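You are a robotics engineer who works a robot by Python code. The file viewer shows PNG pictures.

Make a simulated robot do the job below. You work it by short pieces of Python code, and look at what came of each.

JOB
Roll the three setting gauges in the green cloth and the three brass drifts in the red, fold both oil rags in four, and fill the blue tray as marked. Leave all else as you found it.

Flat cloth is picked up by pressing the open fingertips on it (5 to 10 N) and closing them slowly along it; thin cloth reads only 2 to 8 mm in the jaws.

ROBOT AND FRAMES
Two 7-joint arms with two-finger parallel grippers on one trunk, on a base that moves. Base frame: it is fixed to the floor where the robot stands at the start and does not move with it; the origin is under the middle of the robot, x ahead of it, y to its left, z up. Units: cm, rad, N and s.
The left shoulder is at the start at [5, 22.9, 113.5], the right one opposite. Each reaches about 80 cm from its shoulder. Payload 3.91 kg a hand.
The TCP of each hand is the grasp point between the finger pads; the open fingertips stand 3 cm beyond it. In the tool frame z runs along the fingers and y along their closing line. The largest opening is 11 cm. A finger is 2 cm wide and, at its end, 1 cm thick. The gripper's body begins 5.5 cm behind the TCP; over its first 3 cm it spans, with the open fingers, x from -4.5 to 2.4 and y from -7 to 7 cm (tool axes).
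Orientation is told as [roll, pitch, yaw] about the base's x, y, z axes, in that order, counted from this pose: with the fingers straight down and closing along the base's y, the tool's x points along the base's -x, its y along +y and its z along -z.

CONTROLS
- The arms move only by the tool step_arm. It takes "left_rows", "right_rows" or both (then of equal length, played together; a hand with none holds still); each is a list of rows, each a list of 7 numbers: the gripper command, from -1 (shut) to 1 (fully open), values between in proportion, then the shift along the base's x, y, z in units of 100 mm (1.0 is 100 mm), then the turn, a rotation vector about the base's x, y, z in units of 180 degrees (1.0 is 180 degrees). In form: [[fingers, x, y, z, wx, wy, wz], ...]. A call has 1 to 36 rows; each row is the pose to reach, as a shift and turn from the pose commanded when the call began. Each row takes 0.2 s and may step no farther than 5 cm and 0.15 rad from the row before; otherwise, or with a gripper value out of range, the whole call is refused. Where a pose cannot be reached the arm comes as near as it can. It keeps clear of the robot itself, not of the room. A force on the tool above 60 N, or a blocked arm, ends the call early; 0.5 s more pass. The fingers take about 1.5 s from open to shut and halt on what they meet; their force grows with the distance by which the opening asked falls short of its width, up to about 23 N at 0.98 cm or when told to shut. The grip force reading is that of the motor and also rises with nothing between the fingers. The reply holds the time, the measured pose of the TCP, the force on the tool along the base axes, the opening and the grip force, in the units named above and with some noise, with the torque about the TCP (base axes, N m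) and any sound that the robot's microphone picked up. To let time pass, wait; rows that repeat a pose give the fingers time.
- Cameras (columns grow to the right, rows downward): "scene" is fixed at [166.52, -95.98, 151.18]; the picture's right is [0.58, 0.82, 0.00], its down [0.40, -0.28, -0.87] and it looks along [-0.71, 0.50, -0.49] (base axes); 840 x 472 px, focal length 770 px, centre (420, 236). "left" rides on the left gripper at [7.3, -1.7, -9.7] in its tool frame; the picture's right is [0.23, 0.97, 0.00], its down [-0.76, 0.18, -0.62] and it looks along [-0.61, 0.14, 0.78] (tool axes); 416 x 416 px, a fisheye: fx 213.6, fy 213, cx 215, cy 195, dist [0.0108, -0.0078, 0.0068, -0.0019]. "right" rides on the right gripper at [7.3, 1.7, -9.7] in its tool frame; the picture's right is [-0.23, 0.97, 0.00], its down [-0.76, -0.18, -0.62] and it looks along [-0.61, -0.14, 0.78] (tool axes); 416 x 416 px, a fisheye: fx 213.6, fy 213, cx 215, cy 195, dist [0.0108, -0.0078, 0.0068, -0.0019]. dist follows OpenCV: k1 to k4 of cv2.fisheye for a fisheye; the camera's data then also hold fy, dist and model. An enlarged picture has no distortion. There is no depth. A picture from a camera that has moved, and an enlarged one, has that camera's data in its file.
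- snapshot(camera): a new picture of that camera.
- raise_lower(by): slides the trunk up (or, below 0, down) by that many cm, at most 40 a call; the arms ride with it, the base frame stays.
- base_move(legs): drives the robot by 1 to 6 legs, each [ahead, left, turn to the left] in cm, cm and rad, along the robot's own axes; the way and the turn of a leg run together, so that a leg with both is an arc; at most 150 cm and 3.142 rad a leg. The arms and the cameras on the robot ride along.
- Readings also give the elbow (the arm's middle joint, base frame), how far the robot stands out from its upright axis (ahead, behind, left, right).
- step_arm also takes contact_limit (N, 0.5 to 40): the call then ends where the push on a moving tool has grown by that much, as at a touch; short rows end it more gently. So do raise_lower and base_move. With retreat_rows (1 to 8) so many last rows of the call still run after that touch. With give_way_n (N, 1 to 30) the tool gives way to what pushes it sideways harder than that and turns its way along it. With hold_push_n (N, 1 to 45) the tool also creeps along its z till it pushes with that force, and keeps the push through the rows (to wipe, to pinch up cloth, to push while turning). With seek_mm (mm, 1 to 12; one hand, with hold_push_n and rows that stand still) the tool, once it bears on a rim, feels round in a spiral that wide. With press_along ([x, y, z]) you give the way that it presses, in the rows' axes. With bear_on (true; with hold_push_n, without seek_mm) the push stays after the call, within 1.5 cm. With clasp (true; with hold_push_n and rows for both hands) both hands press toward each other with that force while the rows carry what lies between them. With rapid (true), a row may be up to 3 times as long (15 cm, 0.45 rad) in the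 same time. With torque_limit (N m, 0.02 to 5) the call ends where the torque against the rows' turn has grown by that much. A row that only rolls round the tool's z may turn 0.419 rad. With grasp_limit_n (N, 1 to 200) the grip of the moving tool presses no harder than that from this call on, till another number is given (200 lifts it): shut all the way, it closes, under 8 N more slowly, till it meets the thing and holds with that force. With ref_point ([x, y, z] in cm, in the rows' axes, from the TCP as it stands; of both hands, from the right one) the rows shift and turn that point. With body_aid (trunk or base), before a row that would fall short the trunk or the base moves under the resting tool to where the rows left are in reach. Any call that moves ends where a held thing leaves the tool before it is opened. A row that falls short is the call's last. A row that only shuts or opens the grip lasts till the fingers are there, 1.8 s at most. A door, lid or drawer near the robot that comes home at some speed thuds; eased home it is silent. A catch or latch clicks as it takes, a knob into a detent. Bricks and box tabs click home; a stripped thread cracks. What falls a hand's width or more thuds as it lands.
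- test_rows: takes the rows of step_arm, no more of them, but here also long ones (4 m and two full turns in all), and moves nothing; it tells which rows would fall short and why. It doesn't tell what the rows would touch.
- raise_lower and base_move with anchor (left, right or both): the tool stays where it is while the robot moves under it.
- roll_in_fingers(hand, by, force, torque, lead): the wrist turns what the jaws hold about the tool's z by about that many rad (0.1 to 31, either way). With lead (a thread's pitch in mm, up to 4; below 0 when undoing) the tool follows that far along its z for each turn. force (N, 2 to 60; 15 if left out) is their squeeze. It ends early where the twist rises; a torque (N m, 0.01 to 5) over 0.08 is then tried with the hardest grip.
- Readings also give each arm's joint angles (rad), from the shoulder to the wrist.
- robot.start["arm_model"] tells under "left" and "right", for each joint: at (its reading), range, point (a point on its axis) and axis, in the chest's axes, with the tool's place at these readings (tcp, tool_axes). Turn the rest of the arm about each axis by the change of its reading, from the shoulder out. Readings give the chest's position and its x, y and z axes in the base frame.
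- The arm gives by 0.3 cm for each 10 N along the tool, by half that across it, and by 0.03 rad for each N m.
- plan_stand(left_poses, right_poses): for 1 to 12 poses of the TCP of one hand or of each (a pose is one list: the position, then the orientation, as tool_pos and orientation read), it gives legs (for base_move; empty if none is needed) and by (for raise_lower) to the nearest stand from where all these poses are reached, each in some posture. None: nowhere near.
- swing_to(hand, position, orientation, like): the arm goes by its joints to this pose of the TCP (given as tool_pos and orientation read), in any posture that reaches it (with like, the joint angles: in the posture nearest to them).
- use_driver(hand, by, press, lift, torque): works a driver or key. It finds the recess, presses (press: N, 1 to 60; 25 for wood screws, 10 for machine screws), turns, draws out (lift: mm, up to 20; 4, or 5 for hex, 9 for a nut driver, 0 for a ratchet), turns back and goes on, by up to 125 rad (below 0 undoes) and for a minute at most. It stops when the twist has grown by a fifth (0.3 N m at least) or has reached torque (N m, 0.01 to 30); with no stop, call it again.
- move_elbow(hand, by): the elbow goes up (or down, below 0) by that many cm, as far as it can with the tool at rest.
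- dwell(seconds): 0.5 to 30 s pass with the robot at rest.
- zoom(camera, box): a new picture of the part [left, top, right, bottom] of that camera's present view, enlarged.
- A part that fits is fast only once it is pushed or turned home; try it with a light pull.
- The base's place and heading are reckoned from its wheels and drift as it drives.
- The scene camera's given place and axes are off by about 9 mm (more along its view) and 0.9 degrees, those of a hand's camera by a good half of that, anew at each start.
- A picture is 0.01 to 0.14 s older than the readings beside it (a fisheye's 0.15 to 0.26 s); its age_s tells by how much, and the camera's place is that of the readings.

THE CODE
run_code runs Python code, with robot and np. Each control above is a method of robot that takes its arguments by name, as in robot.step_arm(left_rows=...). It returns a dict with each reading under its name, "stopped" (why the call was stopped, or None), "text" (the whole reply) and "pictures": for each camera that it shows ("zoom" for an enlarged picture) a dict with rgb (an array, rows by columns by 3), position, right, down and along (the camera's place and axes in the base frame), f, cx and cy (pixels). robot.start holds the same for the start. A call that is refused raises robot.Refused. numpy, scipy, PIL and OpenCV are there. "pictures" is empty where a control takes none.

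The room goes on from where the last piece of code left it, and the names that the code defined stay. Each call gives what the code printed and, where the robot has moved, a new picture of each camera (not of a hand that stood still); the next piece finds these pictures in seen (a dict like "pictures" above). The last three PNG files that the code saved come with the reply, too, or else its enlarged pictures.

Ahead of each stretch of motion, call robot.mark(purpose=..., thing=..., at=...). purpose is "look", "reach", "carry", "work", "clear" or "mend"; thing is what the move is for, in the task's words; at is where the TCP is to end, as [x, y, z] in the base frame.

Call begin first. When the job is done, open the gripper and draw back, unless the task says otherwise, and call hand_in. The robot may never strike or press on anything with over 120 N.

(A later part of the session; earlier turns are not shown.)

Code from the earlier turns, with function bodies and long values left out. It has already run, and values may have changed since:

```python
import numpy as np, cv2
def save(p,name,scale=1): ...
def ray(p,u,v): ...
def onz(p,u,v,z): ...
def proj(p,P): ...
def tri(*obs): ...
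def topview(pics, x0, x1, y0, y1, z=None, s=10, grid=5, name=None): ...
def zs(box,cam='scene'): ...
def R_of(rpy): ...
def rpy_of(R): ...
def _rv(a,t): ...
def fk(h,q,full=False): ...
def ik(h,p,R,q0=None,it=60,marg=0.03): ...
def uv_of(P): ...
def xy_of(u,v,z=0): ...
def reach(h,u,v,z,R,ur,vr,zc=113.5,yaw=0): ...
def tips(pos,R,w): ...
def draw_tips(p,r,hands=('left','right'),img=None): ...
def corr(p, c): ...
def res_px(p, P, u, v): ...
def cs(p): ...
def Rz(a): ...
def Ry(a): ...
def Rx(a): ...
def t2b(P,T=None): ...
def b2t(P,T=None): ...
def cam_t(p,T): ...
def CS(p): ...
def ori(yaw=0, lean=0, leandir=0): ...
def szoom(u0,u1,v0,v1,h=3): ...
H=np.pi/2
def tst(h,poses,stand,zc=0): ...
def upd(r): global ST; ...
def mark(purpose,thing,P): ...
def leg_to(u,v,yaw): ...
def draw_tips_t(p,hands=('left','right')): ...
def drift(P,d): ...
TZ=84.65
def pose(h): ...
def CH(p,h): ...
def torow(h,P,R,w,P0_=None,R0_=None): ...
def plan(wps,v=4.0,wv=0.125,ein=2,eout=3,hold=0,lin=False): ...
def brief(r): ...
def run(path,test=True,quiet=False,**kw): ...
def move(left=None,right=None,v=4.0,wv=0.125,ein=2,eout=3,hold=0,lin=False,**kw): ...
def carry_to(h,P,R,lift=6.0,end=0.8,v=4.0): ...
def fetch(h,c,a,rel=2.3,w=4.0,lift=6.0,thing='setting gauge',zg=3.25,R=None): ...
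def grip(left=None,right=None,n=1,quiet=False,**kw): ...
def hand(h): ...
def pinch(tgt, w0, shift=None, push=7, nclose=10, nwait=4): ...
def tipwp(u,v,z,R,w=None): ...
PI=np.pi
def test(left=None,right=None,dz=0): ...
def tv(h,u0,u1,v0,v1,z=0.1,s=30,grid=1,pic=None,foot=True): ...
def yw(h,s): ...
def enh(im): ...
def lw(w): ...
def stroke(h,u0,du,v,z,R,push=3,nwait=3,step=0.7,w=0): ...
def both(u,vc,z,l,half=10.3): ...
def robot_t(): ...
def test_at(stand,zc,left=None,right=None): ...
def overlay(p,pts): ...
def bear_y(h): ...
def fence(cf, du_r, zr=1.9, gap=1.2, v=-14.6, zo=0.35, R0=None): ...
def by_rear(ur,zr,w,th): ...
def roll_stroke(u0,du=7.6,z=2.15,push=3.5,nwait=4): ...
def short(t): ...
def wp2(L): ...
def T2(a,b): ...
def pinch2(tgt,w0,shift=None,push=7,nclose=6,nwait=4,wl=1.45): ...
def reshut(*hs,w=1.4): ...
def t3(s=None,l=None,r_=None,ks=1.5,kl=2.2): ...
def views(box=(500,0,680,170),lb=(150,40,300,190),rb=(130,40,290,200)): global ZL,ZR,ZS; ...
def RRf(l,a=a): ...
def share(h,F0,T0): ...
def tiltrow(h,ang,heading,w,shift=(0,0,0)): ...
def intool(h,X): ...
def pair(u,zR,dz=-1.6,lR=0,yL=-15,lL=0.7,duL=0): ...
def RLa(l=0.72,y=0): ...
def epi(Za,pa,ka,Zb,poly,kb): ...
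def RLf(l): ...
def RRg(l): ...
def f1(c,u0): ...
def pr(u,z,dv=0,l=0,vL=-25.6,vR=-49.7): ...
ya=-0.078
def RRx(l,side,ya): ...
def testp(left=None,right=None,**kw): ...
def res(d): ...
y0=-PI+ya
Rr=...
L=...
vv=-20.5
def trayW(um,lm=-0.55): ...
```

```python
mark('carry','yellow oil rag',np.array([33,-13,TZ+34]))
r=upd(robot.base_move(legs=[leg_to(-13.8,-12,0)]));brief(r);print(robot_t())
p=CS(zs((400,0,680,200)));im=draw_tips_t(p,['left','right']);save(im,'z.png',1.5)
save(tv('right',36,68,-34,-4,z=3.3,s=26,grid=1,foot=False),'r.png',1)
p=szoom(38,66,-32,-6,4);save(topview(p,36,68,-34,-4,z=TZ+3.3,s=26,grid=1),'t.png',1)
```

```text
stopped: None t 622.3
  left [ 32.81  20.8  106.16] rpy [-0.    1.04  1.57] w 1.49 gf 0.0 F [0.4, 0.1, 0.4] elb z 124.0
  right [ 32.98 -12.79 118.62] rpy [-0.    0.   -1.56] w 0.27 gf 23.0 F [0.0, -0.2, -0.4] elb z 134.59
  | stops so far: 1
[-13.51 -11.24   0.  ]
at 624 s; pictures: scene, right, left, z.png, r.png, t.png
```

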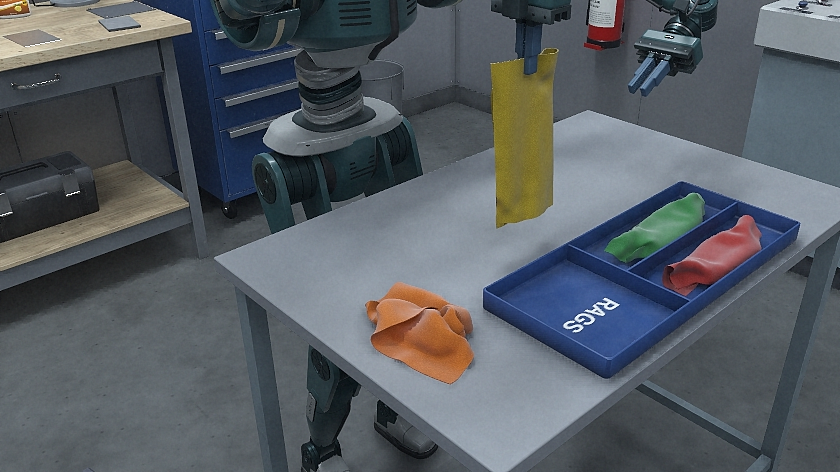

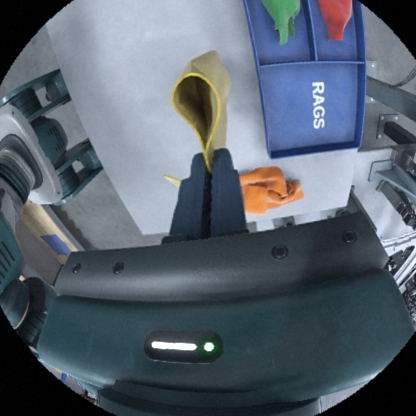

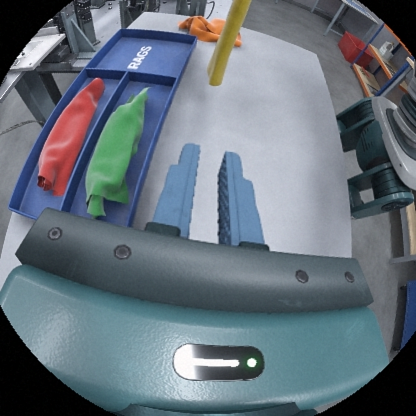

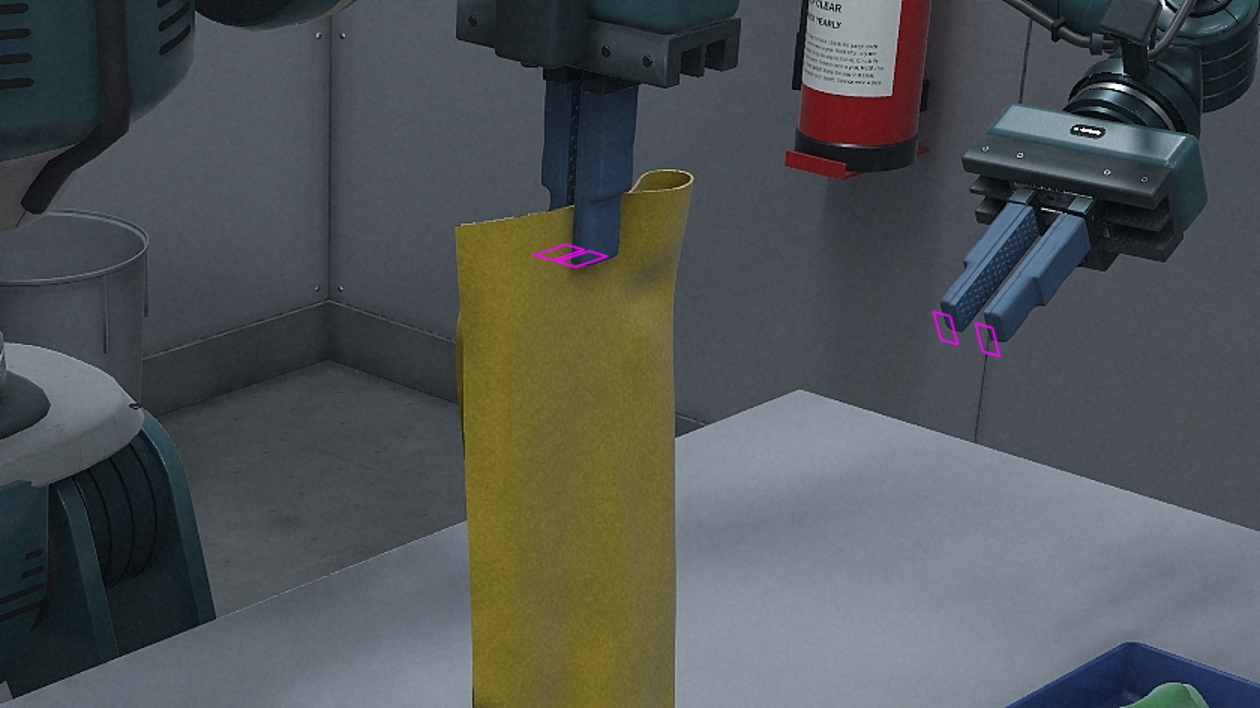

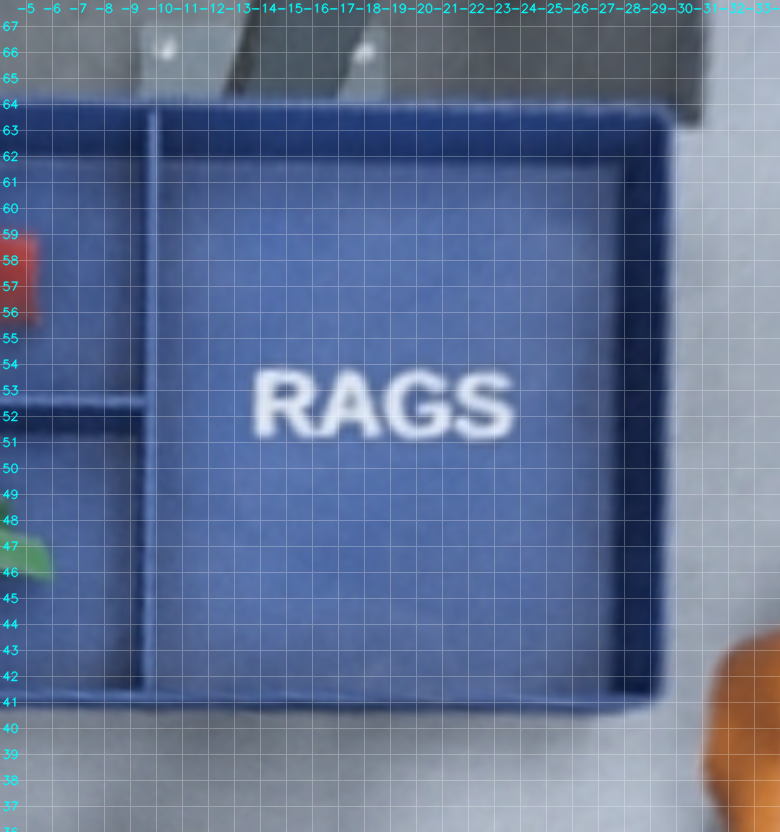

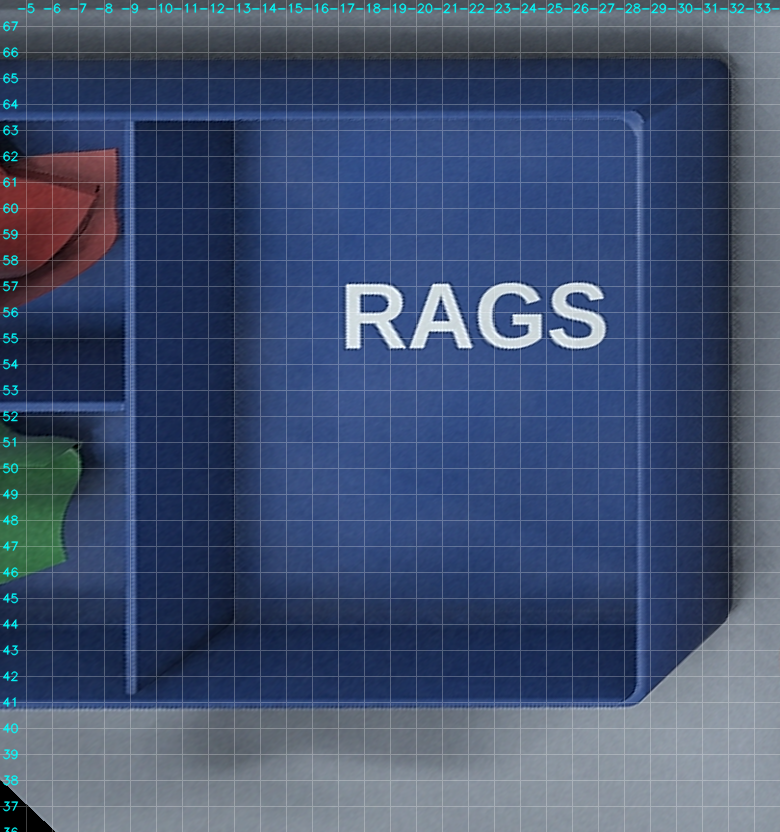

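```python
vv=-18.0
W=[tipwp(41,vv+0.7,29.3,RRg(0.03),0),tipwp(45.5,vv,26.8,RRg(0.05),0),tipwp(49,vv,24.0,RRg(0.03),0),tipwp(53,vv,20.5,RRg(-0.2),0),tipwp(57,vv,15.5,RRg(-0.42),0),tipwp(59.5,vv,11.3,RRg(-0.55),0)]
print(testp(None,W,v=[2.2,1.6,1.4,1.5,1.5,1.5],wv=0.09))
```

```text
right hand would fall short: row 12, 13 (row 12: joint 4 at its end (1 is at the shoulder); short by 1.5 cm and 0.017 ra
at 624 s; pictures: scene
```

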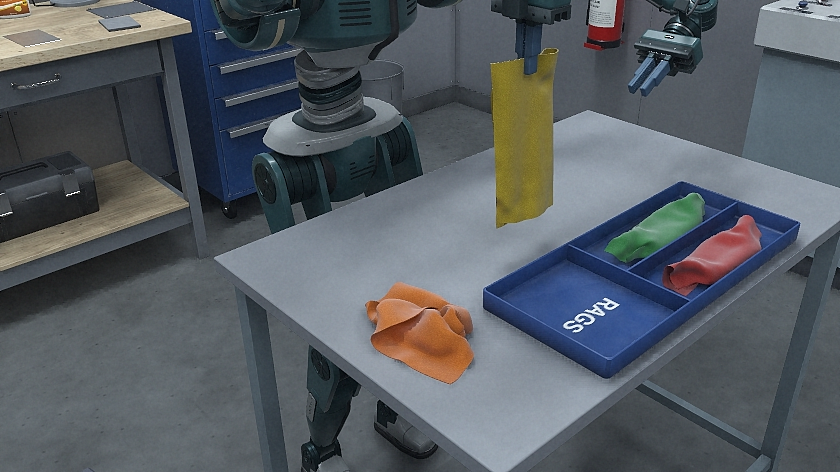

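```python
W=[tipwp(41,vv+0.7,29.3,RRg(0.03),0),tipwp(45,vv,26.6,RRg(0.0),0),tipwp(48.2,vv,24.0,RRg(-0.08),0),tipwp(52.5,vv,20.5,RRg(-0.26),0),tipwp(56.7,vv,15.5,RRg(-0.45),0),tipwp(59.5,vv,11.3,RRg(-0.58),0)]
t=testp(None,W,v=[2.2,1.6,1.4,1.5,1.5,1.5],wv=0.09);print(t)
if t=='OK':
    mark('work','yellow oil rag, second fold in RAGS',W[-1][0])
    r=move(right=W,v=[2.2,1.6,1.4,1.5,1.5,1.5],wv=0.09,hold=1)
    p=szoom(38,66,-32,-6,12);save(p['rgb'],'z.png',1.5)
    save(tv('right',36,68,-34,-4,z=0.6,s=26,grid=1),'r.png',1)
    save(CH(zs((80,0,230,150),'left'),'left')['rgb'],'l.png',2.2)
```

```text
OK
stopped: None t 628.9
  left [ 32.82  20.89 106.15] rpy [0.   1.05 1.57] w 1.49 gf 0.1 F [0.0, -0.4, 0.4] elb z 124.01
  right [ 57.86 -17.97  98.49] rpy [ 0.58 -0.   -1.57] w 0.27 gf 23.3 F [0.2, 0.4, -0.3] elb z 120.8
  | right joints allow a turn about the tool's z of: [3.84, -2.094]
  | stops so far: 1
at 629 s; pictures: scene, right, z.png, r.png, l.png
```

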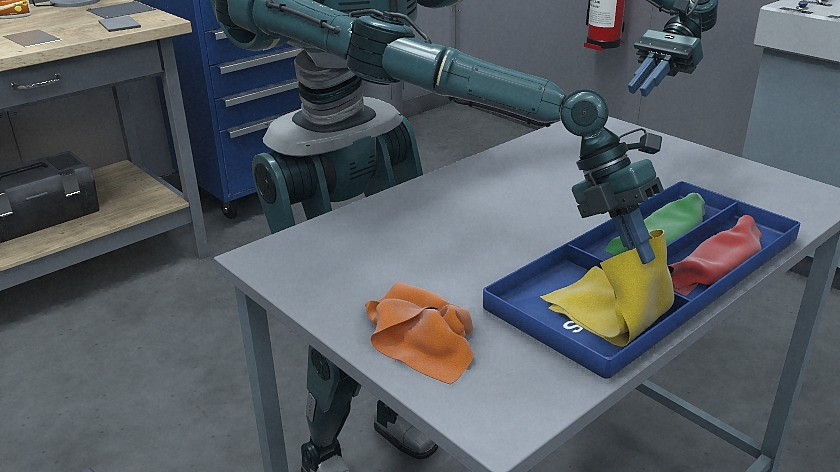

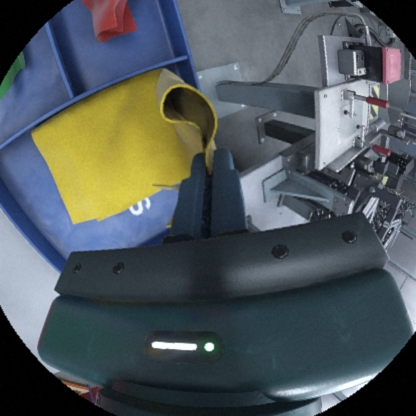

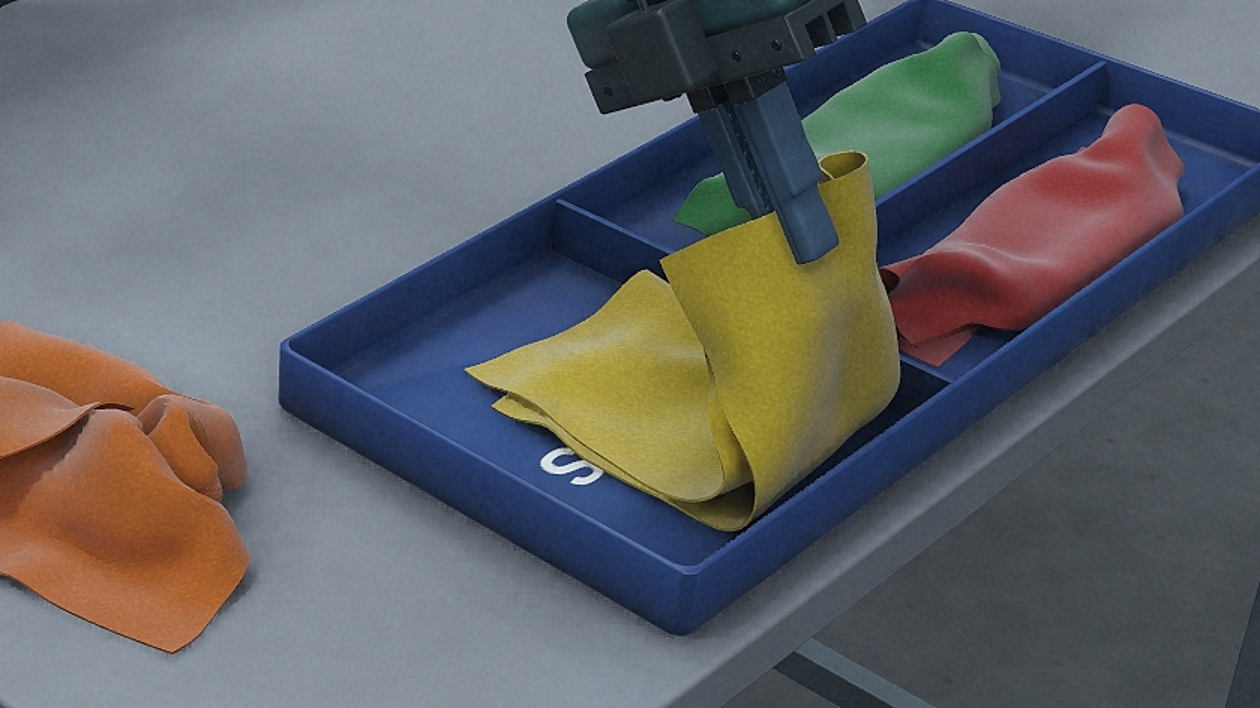

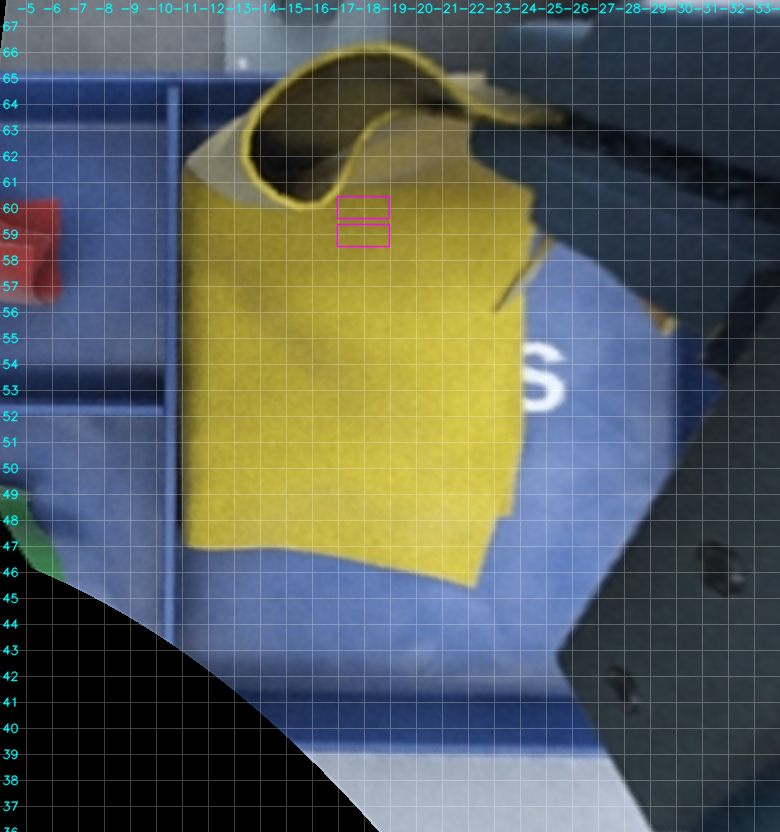

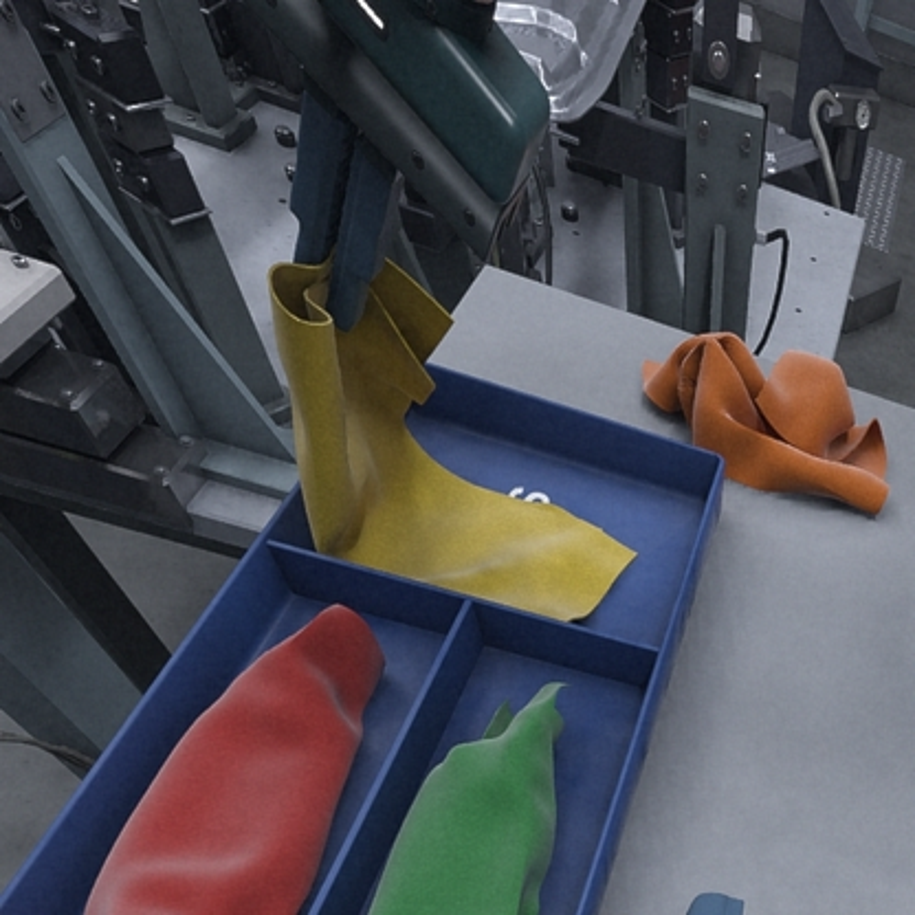

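```python
W=[tipwp(56.8,vv,10.0,RRg(-0.6),0),tipwp(53.5,vv,7.7,RRg(-0.64),0),tipwp(50.4,vv+0.1,4.9,RRg(-0.68),0),tipwp(48.6,vv+0.2,2.8,RRg(-0.7),0)]
mark('work','yellow oil rag, second fold in RAGS',W[-1][0])
r=move(right=W,v=1.4,wv=0.09,hold=1)
p=szoom(38,66,-32,-6,8);save(p['rgb'],'z.png',1.5)
save(tv('right',38,68,-32,-6,z=1.0,s=28,grid=1),'r.png',1)
save(CH(zs((95,20,225,150),'left'),'left')['rgb'],'l.png',2.2)
```

```text
stopped: None t 632.6
  left [ 32.81  20.91 106.15] rpy [0.   1.05 1.57] w 1.49 gf 0.1 F [0.1, -0.3, 0.2] elb z 124.01
  right [ 46.65 -17.8   89.68] rpy [ 0.7   0.   -1.58] w 0.27 gf 23.0 F [0.2, -0.1, -0.3] elb z 120.41
  | right joints allow a turn about the tool's z of: [3.491, -3.316]
  | stops so far: 1
at 633 s; pictures: scene, right, z.png, r.png, l.png
```

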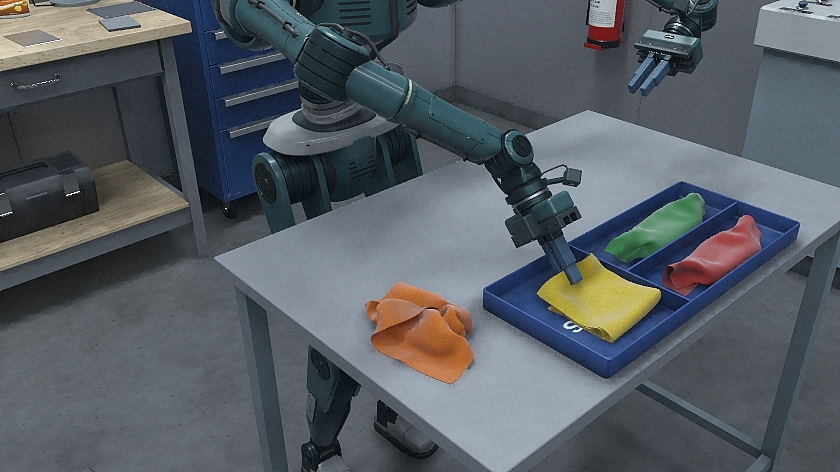

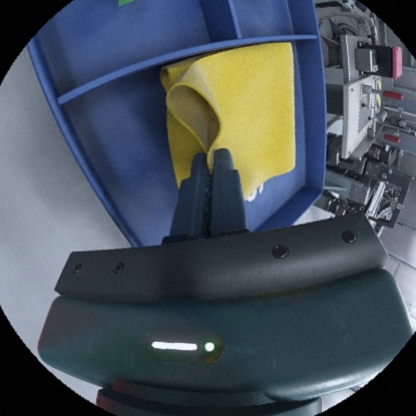

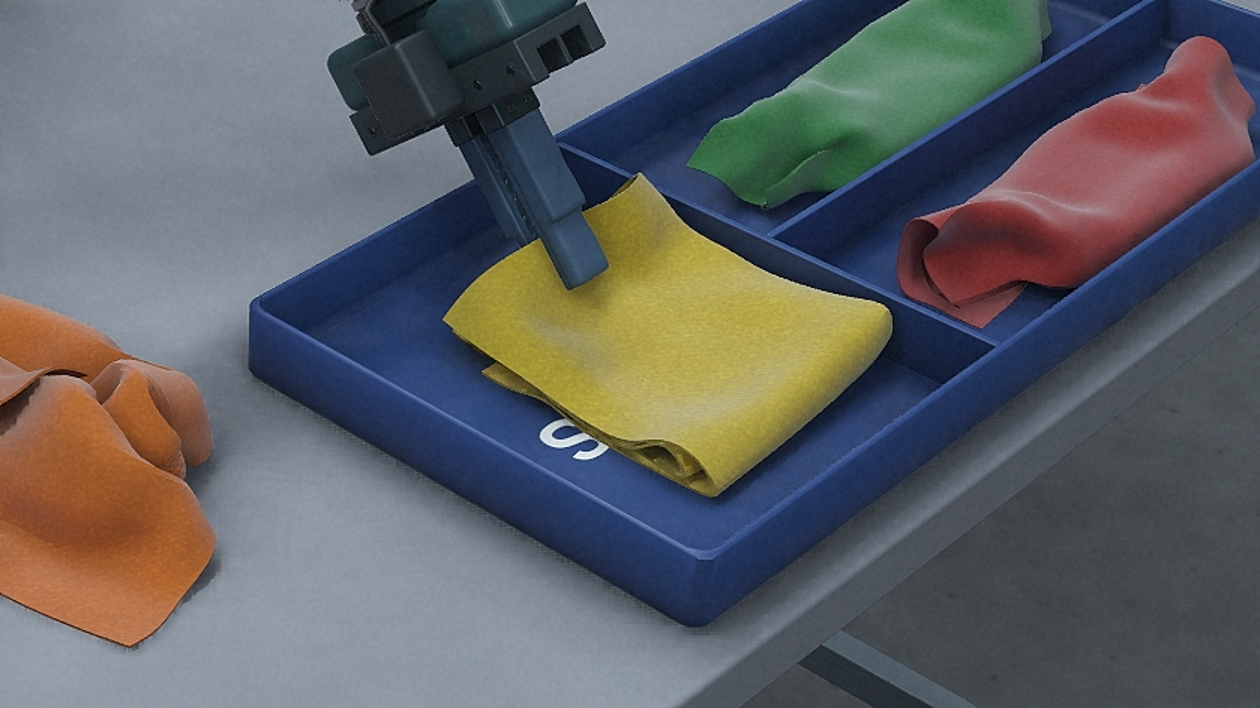

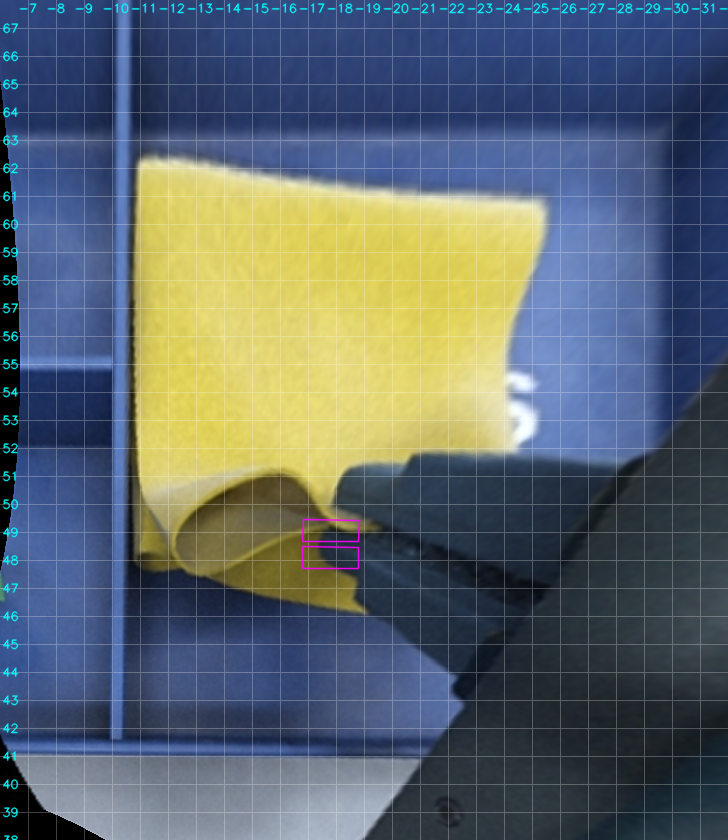

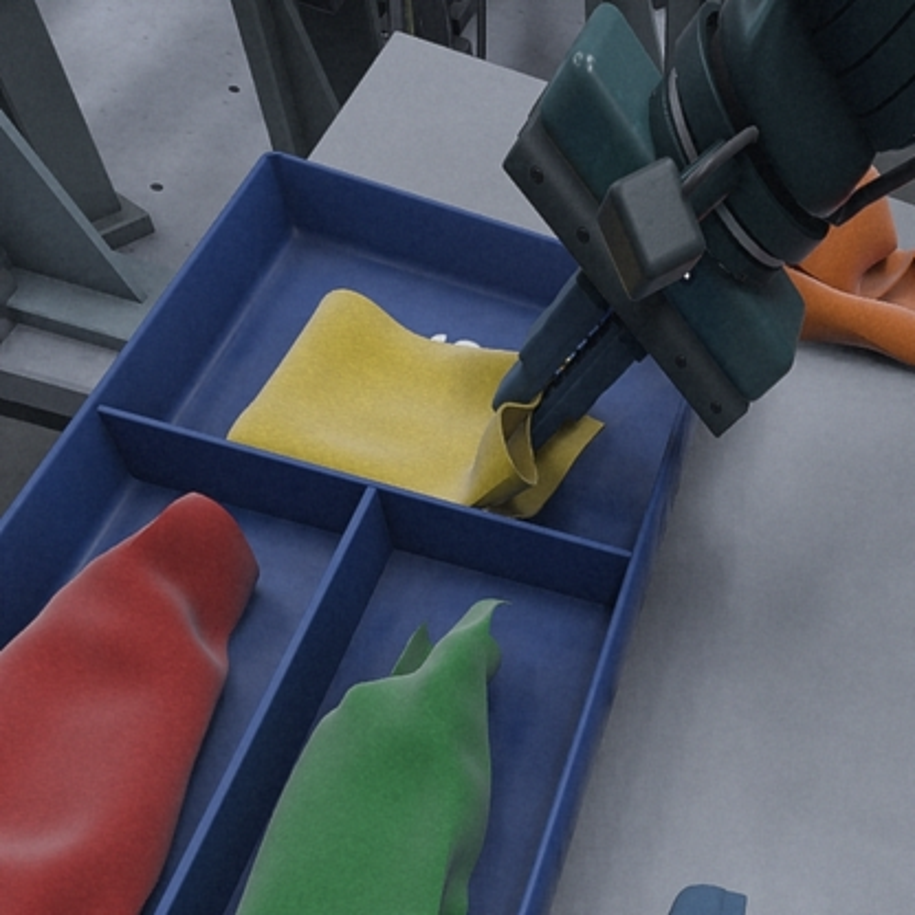

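```python
mark('clear','yellow oil rag',tipwp(46.2,vv,4.6,RRg(-0.7))[0])
P,R=pose('right')
r=run({'right':[(P+[0,0,0.25],R,1.5),(P+[0,0,0.3],R,1.5),(P+[0,0,0.3],R,1.5)]},test=False,quiet=True)
W=[tipwp(46.2,vv+0.2,4.4,RRg(-0.7),1.6),tipwp(43.5,-19,9,RRg(-0.55),2),tipwp(40,-32,17,RRg(-0.2),2.5),tipwp(39,-44,17,ori(-H,0.25,-H),2.5)]
mark('reach','orange oil rag',W[-1][0])
r=move(right=W,v=[1.2,2.2,3.5,3.5],hold=1)
p=szoom(40,66,-32,-6,5);save(p['rgb'],'z.png',1.5)
ZS=szoom(26,53,-50,-30,7);save(ZS['rgb'],'z2.png',1.5)
ZR=CH(zs((100,0,330,230),'right'),'right');save(ZR['rgb'],'r.png',2.2)
```

```text
stopped: None t 636.9
  left [ 32.81  20.92 106.14] rpy [0.   1.05 1.57] w 1.49 gf 0.0 F [0.1, -0.3, 0.4] elb z 124.01
  right [ 38.97 -44.74 104.54] rpy [ 0.    0.25 -1.57] w 2.48 gf 0.1 F [0.1, 0.0, -0.3] elb z 127.09
  | right joints allow a turn about the tool's z of: [4.363, -1.745]
  | stops so far: 1
at 637 s; pictures: scene, right, z.png, z2.png, r.png
```

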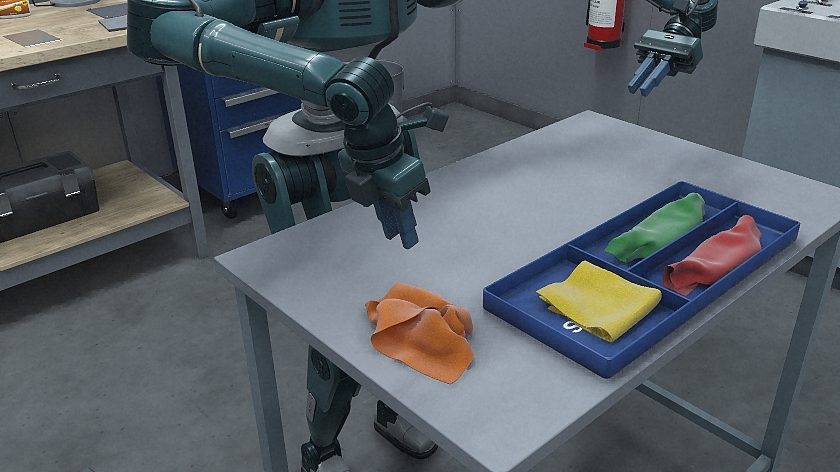

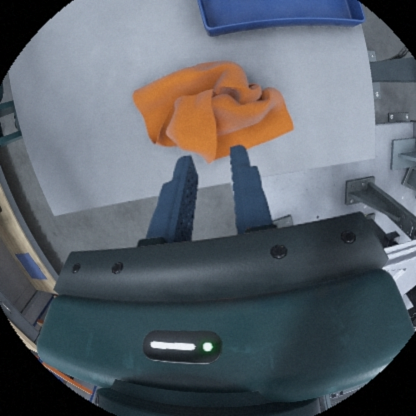

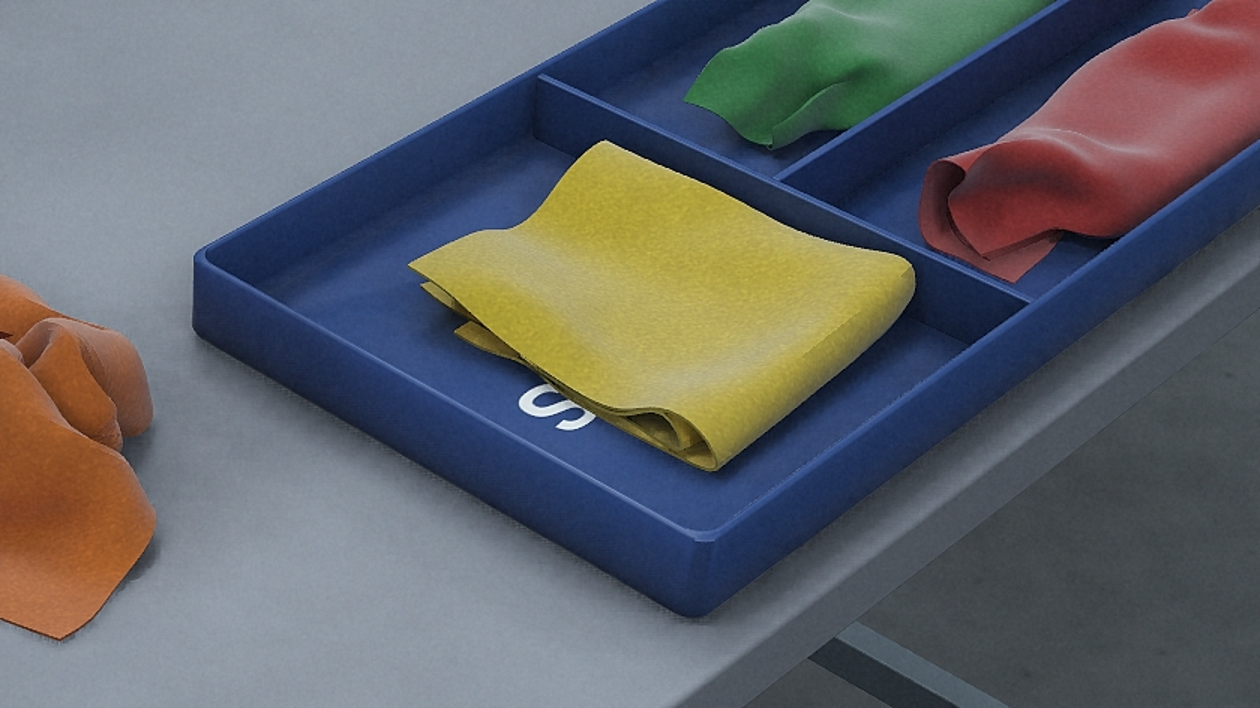

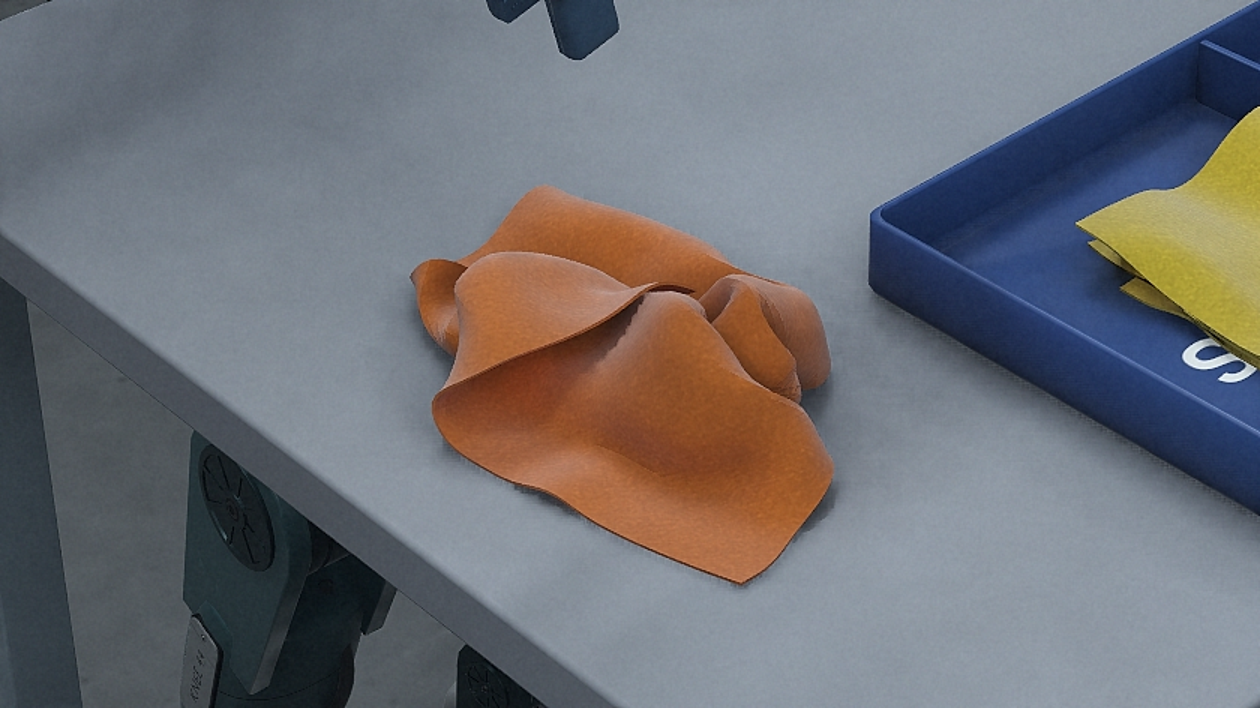

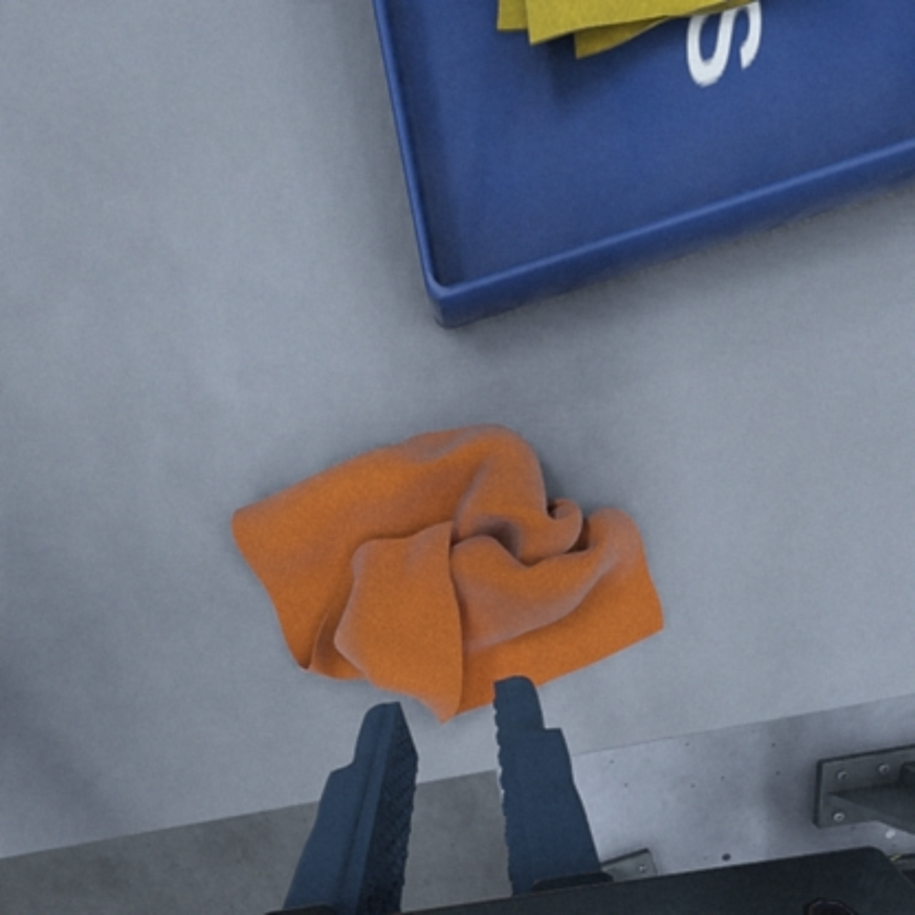

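```python
for nm,s,r_ in (('top corner',(698,292),(452,522)),('flat corner',(742,582),(663,628)),('hood end',(433,405),(443,721)),('ridge',(480,258),(337,640))):
    print(nm,t3(s,None,r_))
save(tv('right',24,54,-52,-28,z=3,s=30,grid=1),'r.png',1)
def pr2(u,z,l=0,vL=-28.6,vR=-52.7): return tipwp(u,vL,z,RLf(l),0),tipwp(u,vR,z,RRg(l),0)
now=robot_t()
for st in [now,np.array([-13.7,-18,0])]:
  for nm,W in (('out',[pr2(18,28),pr2(21,24.6),pr2(24,22.2),pr2(30,17),pr2(35,10.6),pr2(31,8,-0.25),pr2(26,4,-0.5),pr2(21,1.7,-0.55)]),('in',[pr2(36,28),pr2(33,24.6),pr2(30,22.2),pr2(24,17),pr2(19,10.6),pr2(23,8,0.25),pr2(28,4,0.5),pr2(33,1.7,0.55)])):
    print(st,nm,short(test_at(st,124.1,[w[0] for w in W],[w[1] for w in W])))
```

```text
top corner (array([ 39.81, -37.5 ,   3.34]), [0.79, 0.79])
flat corner (array([ 49.96, -44.99,   0.28]), [0.79, 0.79])
hood end (array([ 36.87, -47.39,   1.91]), [0.62, 0.62])
ridge (array([ 32.66, -41.66,   3.45]), [0.59, 0.59])
[-13.5  -11.21   0.  ] out OK
[-13.5  -11.21   0.  ] in left hand would fall short: row 19, 32, 33, 34, 35, 36 (row 19: joint 2 at its end (1 is at the shoulder); short by 0.4 cm and 0.07 rad; no clear posture reaches the last pose from here; it does with the base 7.1 cm ahead and -7.1 to the left and the trunk mov
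[-13.7 -18.    0. ] out OK
[-13.7 -18.    0. ] in left hand would fall short: row 33, 34, 35, 36 (row 33: joint 2 at its end (1 is at the shoulder); short by 0.8 cm and 0.017 rad; no clear posture reaches the last pose from here; it does with the base 7.1 cm ahead and -7.1 to the left; it does with the tool t
at 637 s; pictures: scene, r.png
```

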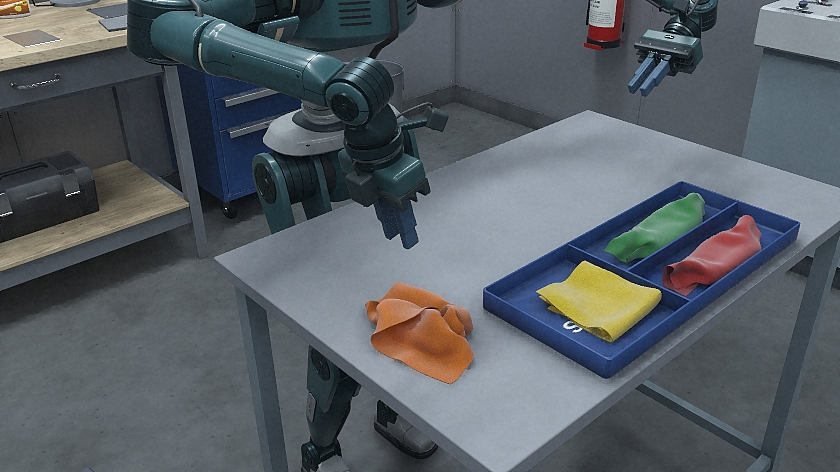

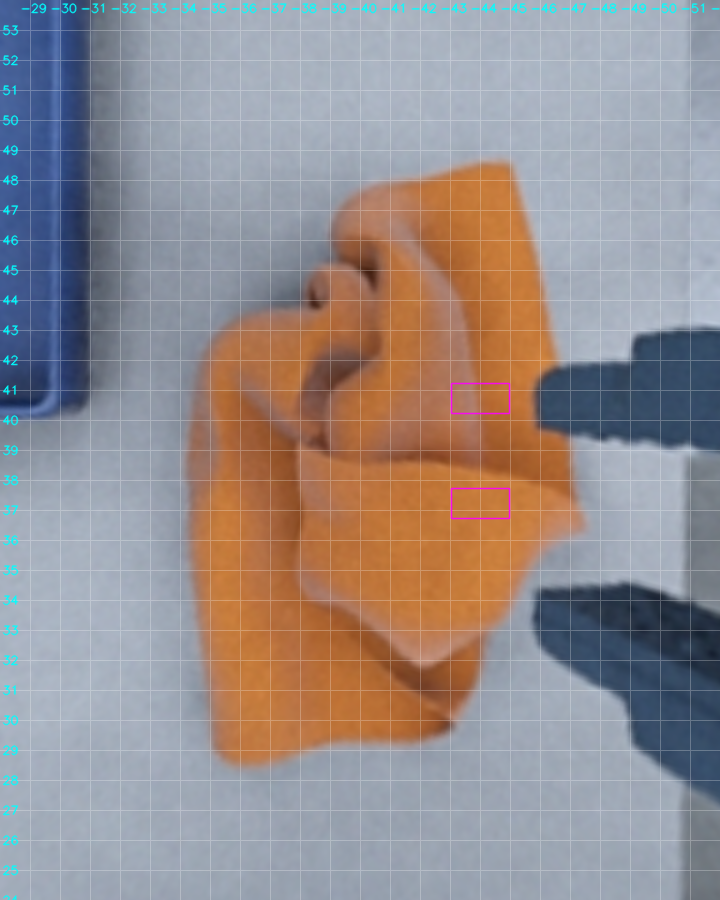

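```python
W=[tipwp(36.2,-44.0,6,RRg(0),6.8),tipwp(36.0,-44.0,1.0,RRg(0),6.8)]
mark('reach','orange oil rag',W[-1][0])
r=move(right=W[:1],v=2.5,eout=1,quiet=True)
r=move(right=W[1:],v=1.0,ein=0,contact_limit=4)
p=szoom(26,53,-50,-30,7);save(p['rgb'],'z2.png',1.5)
```

```text
stopped: None t 641.1
  left [ 32.81  20.92 106.15] rpy [0.   1.05 1.57] w 1.49 gf 0.1 F [0.0, -0.1, 0.4] elb z 124.01
  right [ 36.01 -44.05  88.72] rpy [-0.   -0.01 -1.57] w 6.8 gf 0.2 F [0.2, -0.2, -0.2] elb z 122.71
  | right joints allow a turn about the tool's z of: [4.014, -1.92]
  | stops so far: 1
at 641 s; pictures: scene, right, z2.png
```

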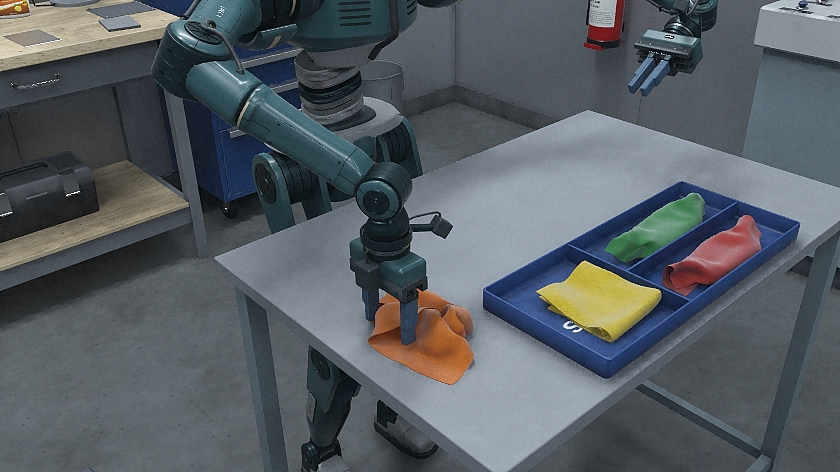

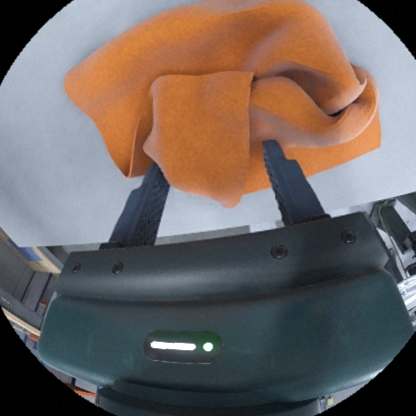

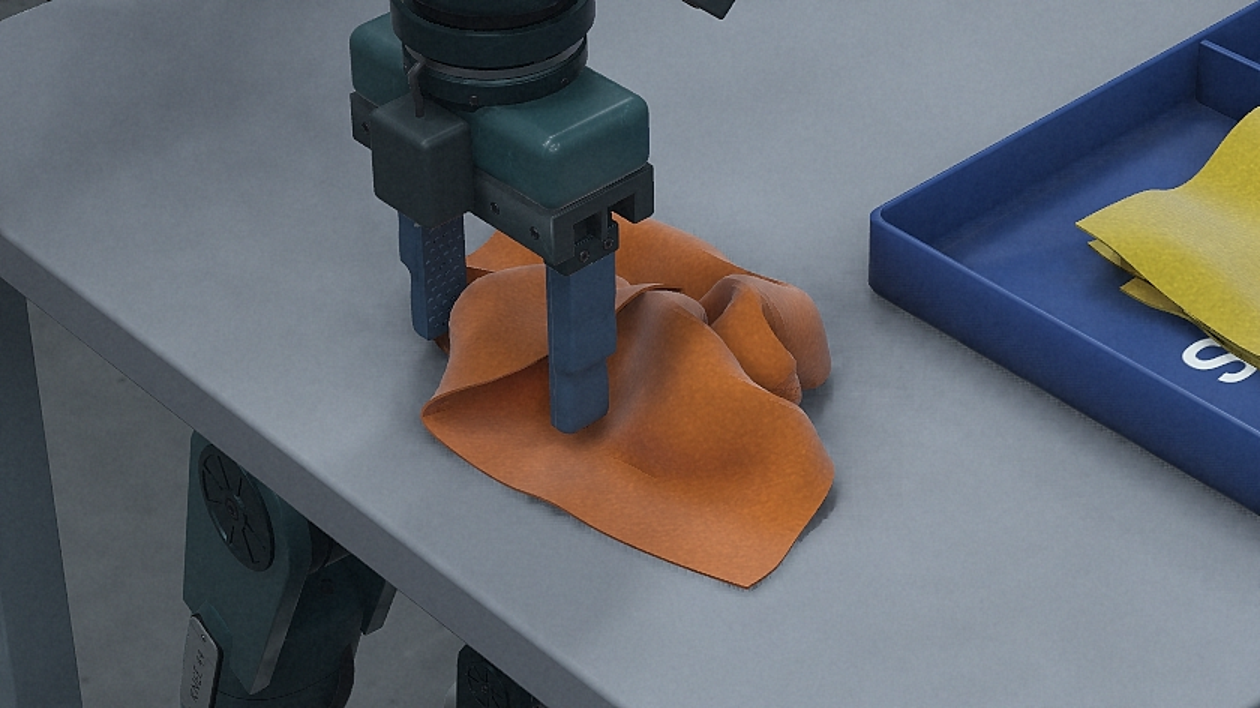

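```python
P,R=pose('right')
r=run({'right':[(P+[0,0,-0.3*min(1,k/2)],R,w) for k,w in enumerate((6,5,4,3,2,1.4,0,0,0),1)]},test=False)
p=szoom(26,53,-50,-30,7);save(p['rgb'],'z2.png',1.5)
```

```text
stopped: None t 648.8
  left [ 32.8   20.92 106.15] rpy [0.   1.05 1.57] w 1.49 gf 0.0 F [-0.1, -0.3, 0.3] elb z 124.01
  right [ 36.05 -43.99  88.39] rpy [-0.   -0.01 -1.57] w 1.19 gf 16.4 F [-0.1, 0.4, 1.0] elb z 122.6
  | right joints allow a turn about the tool's z of: [4.014, -1.92]
  | stops so far: 1
at 649 s; pictures: scene, right, z2.png
```

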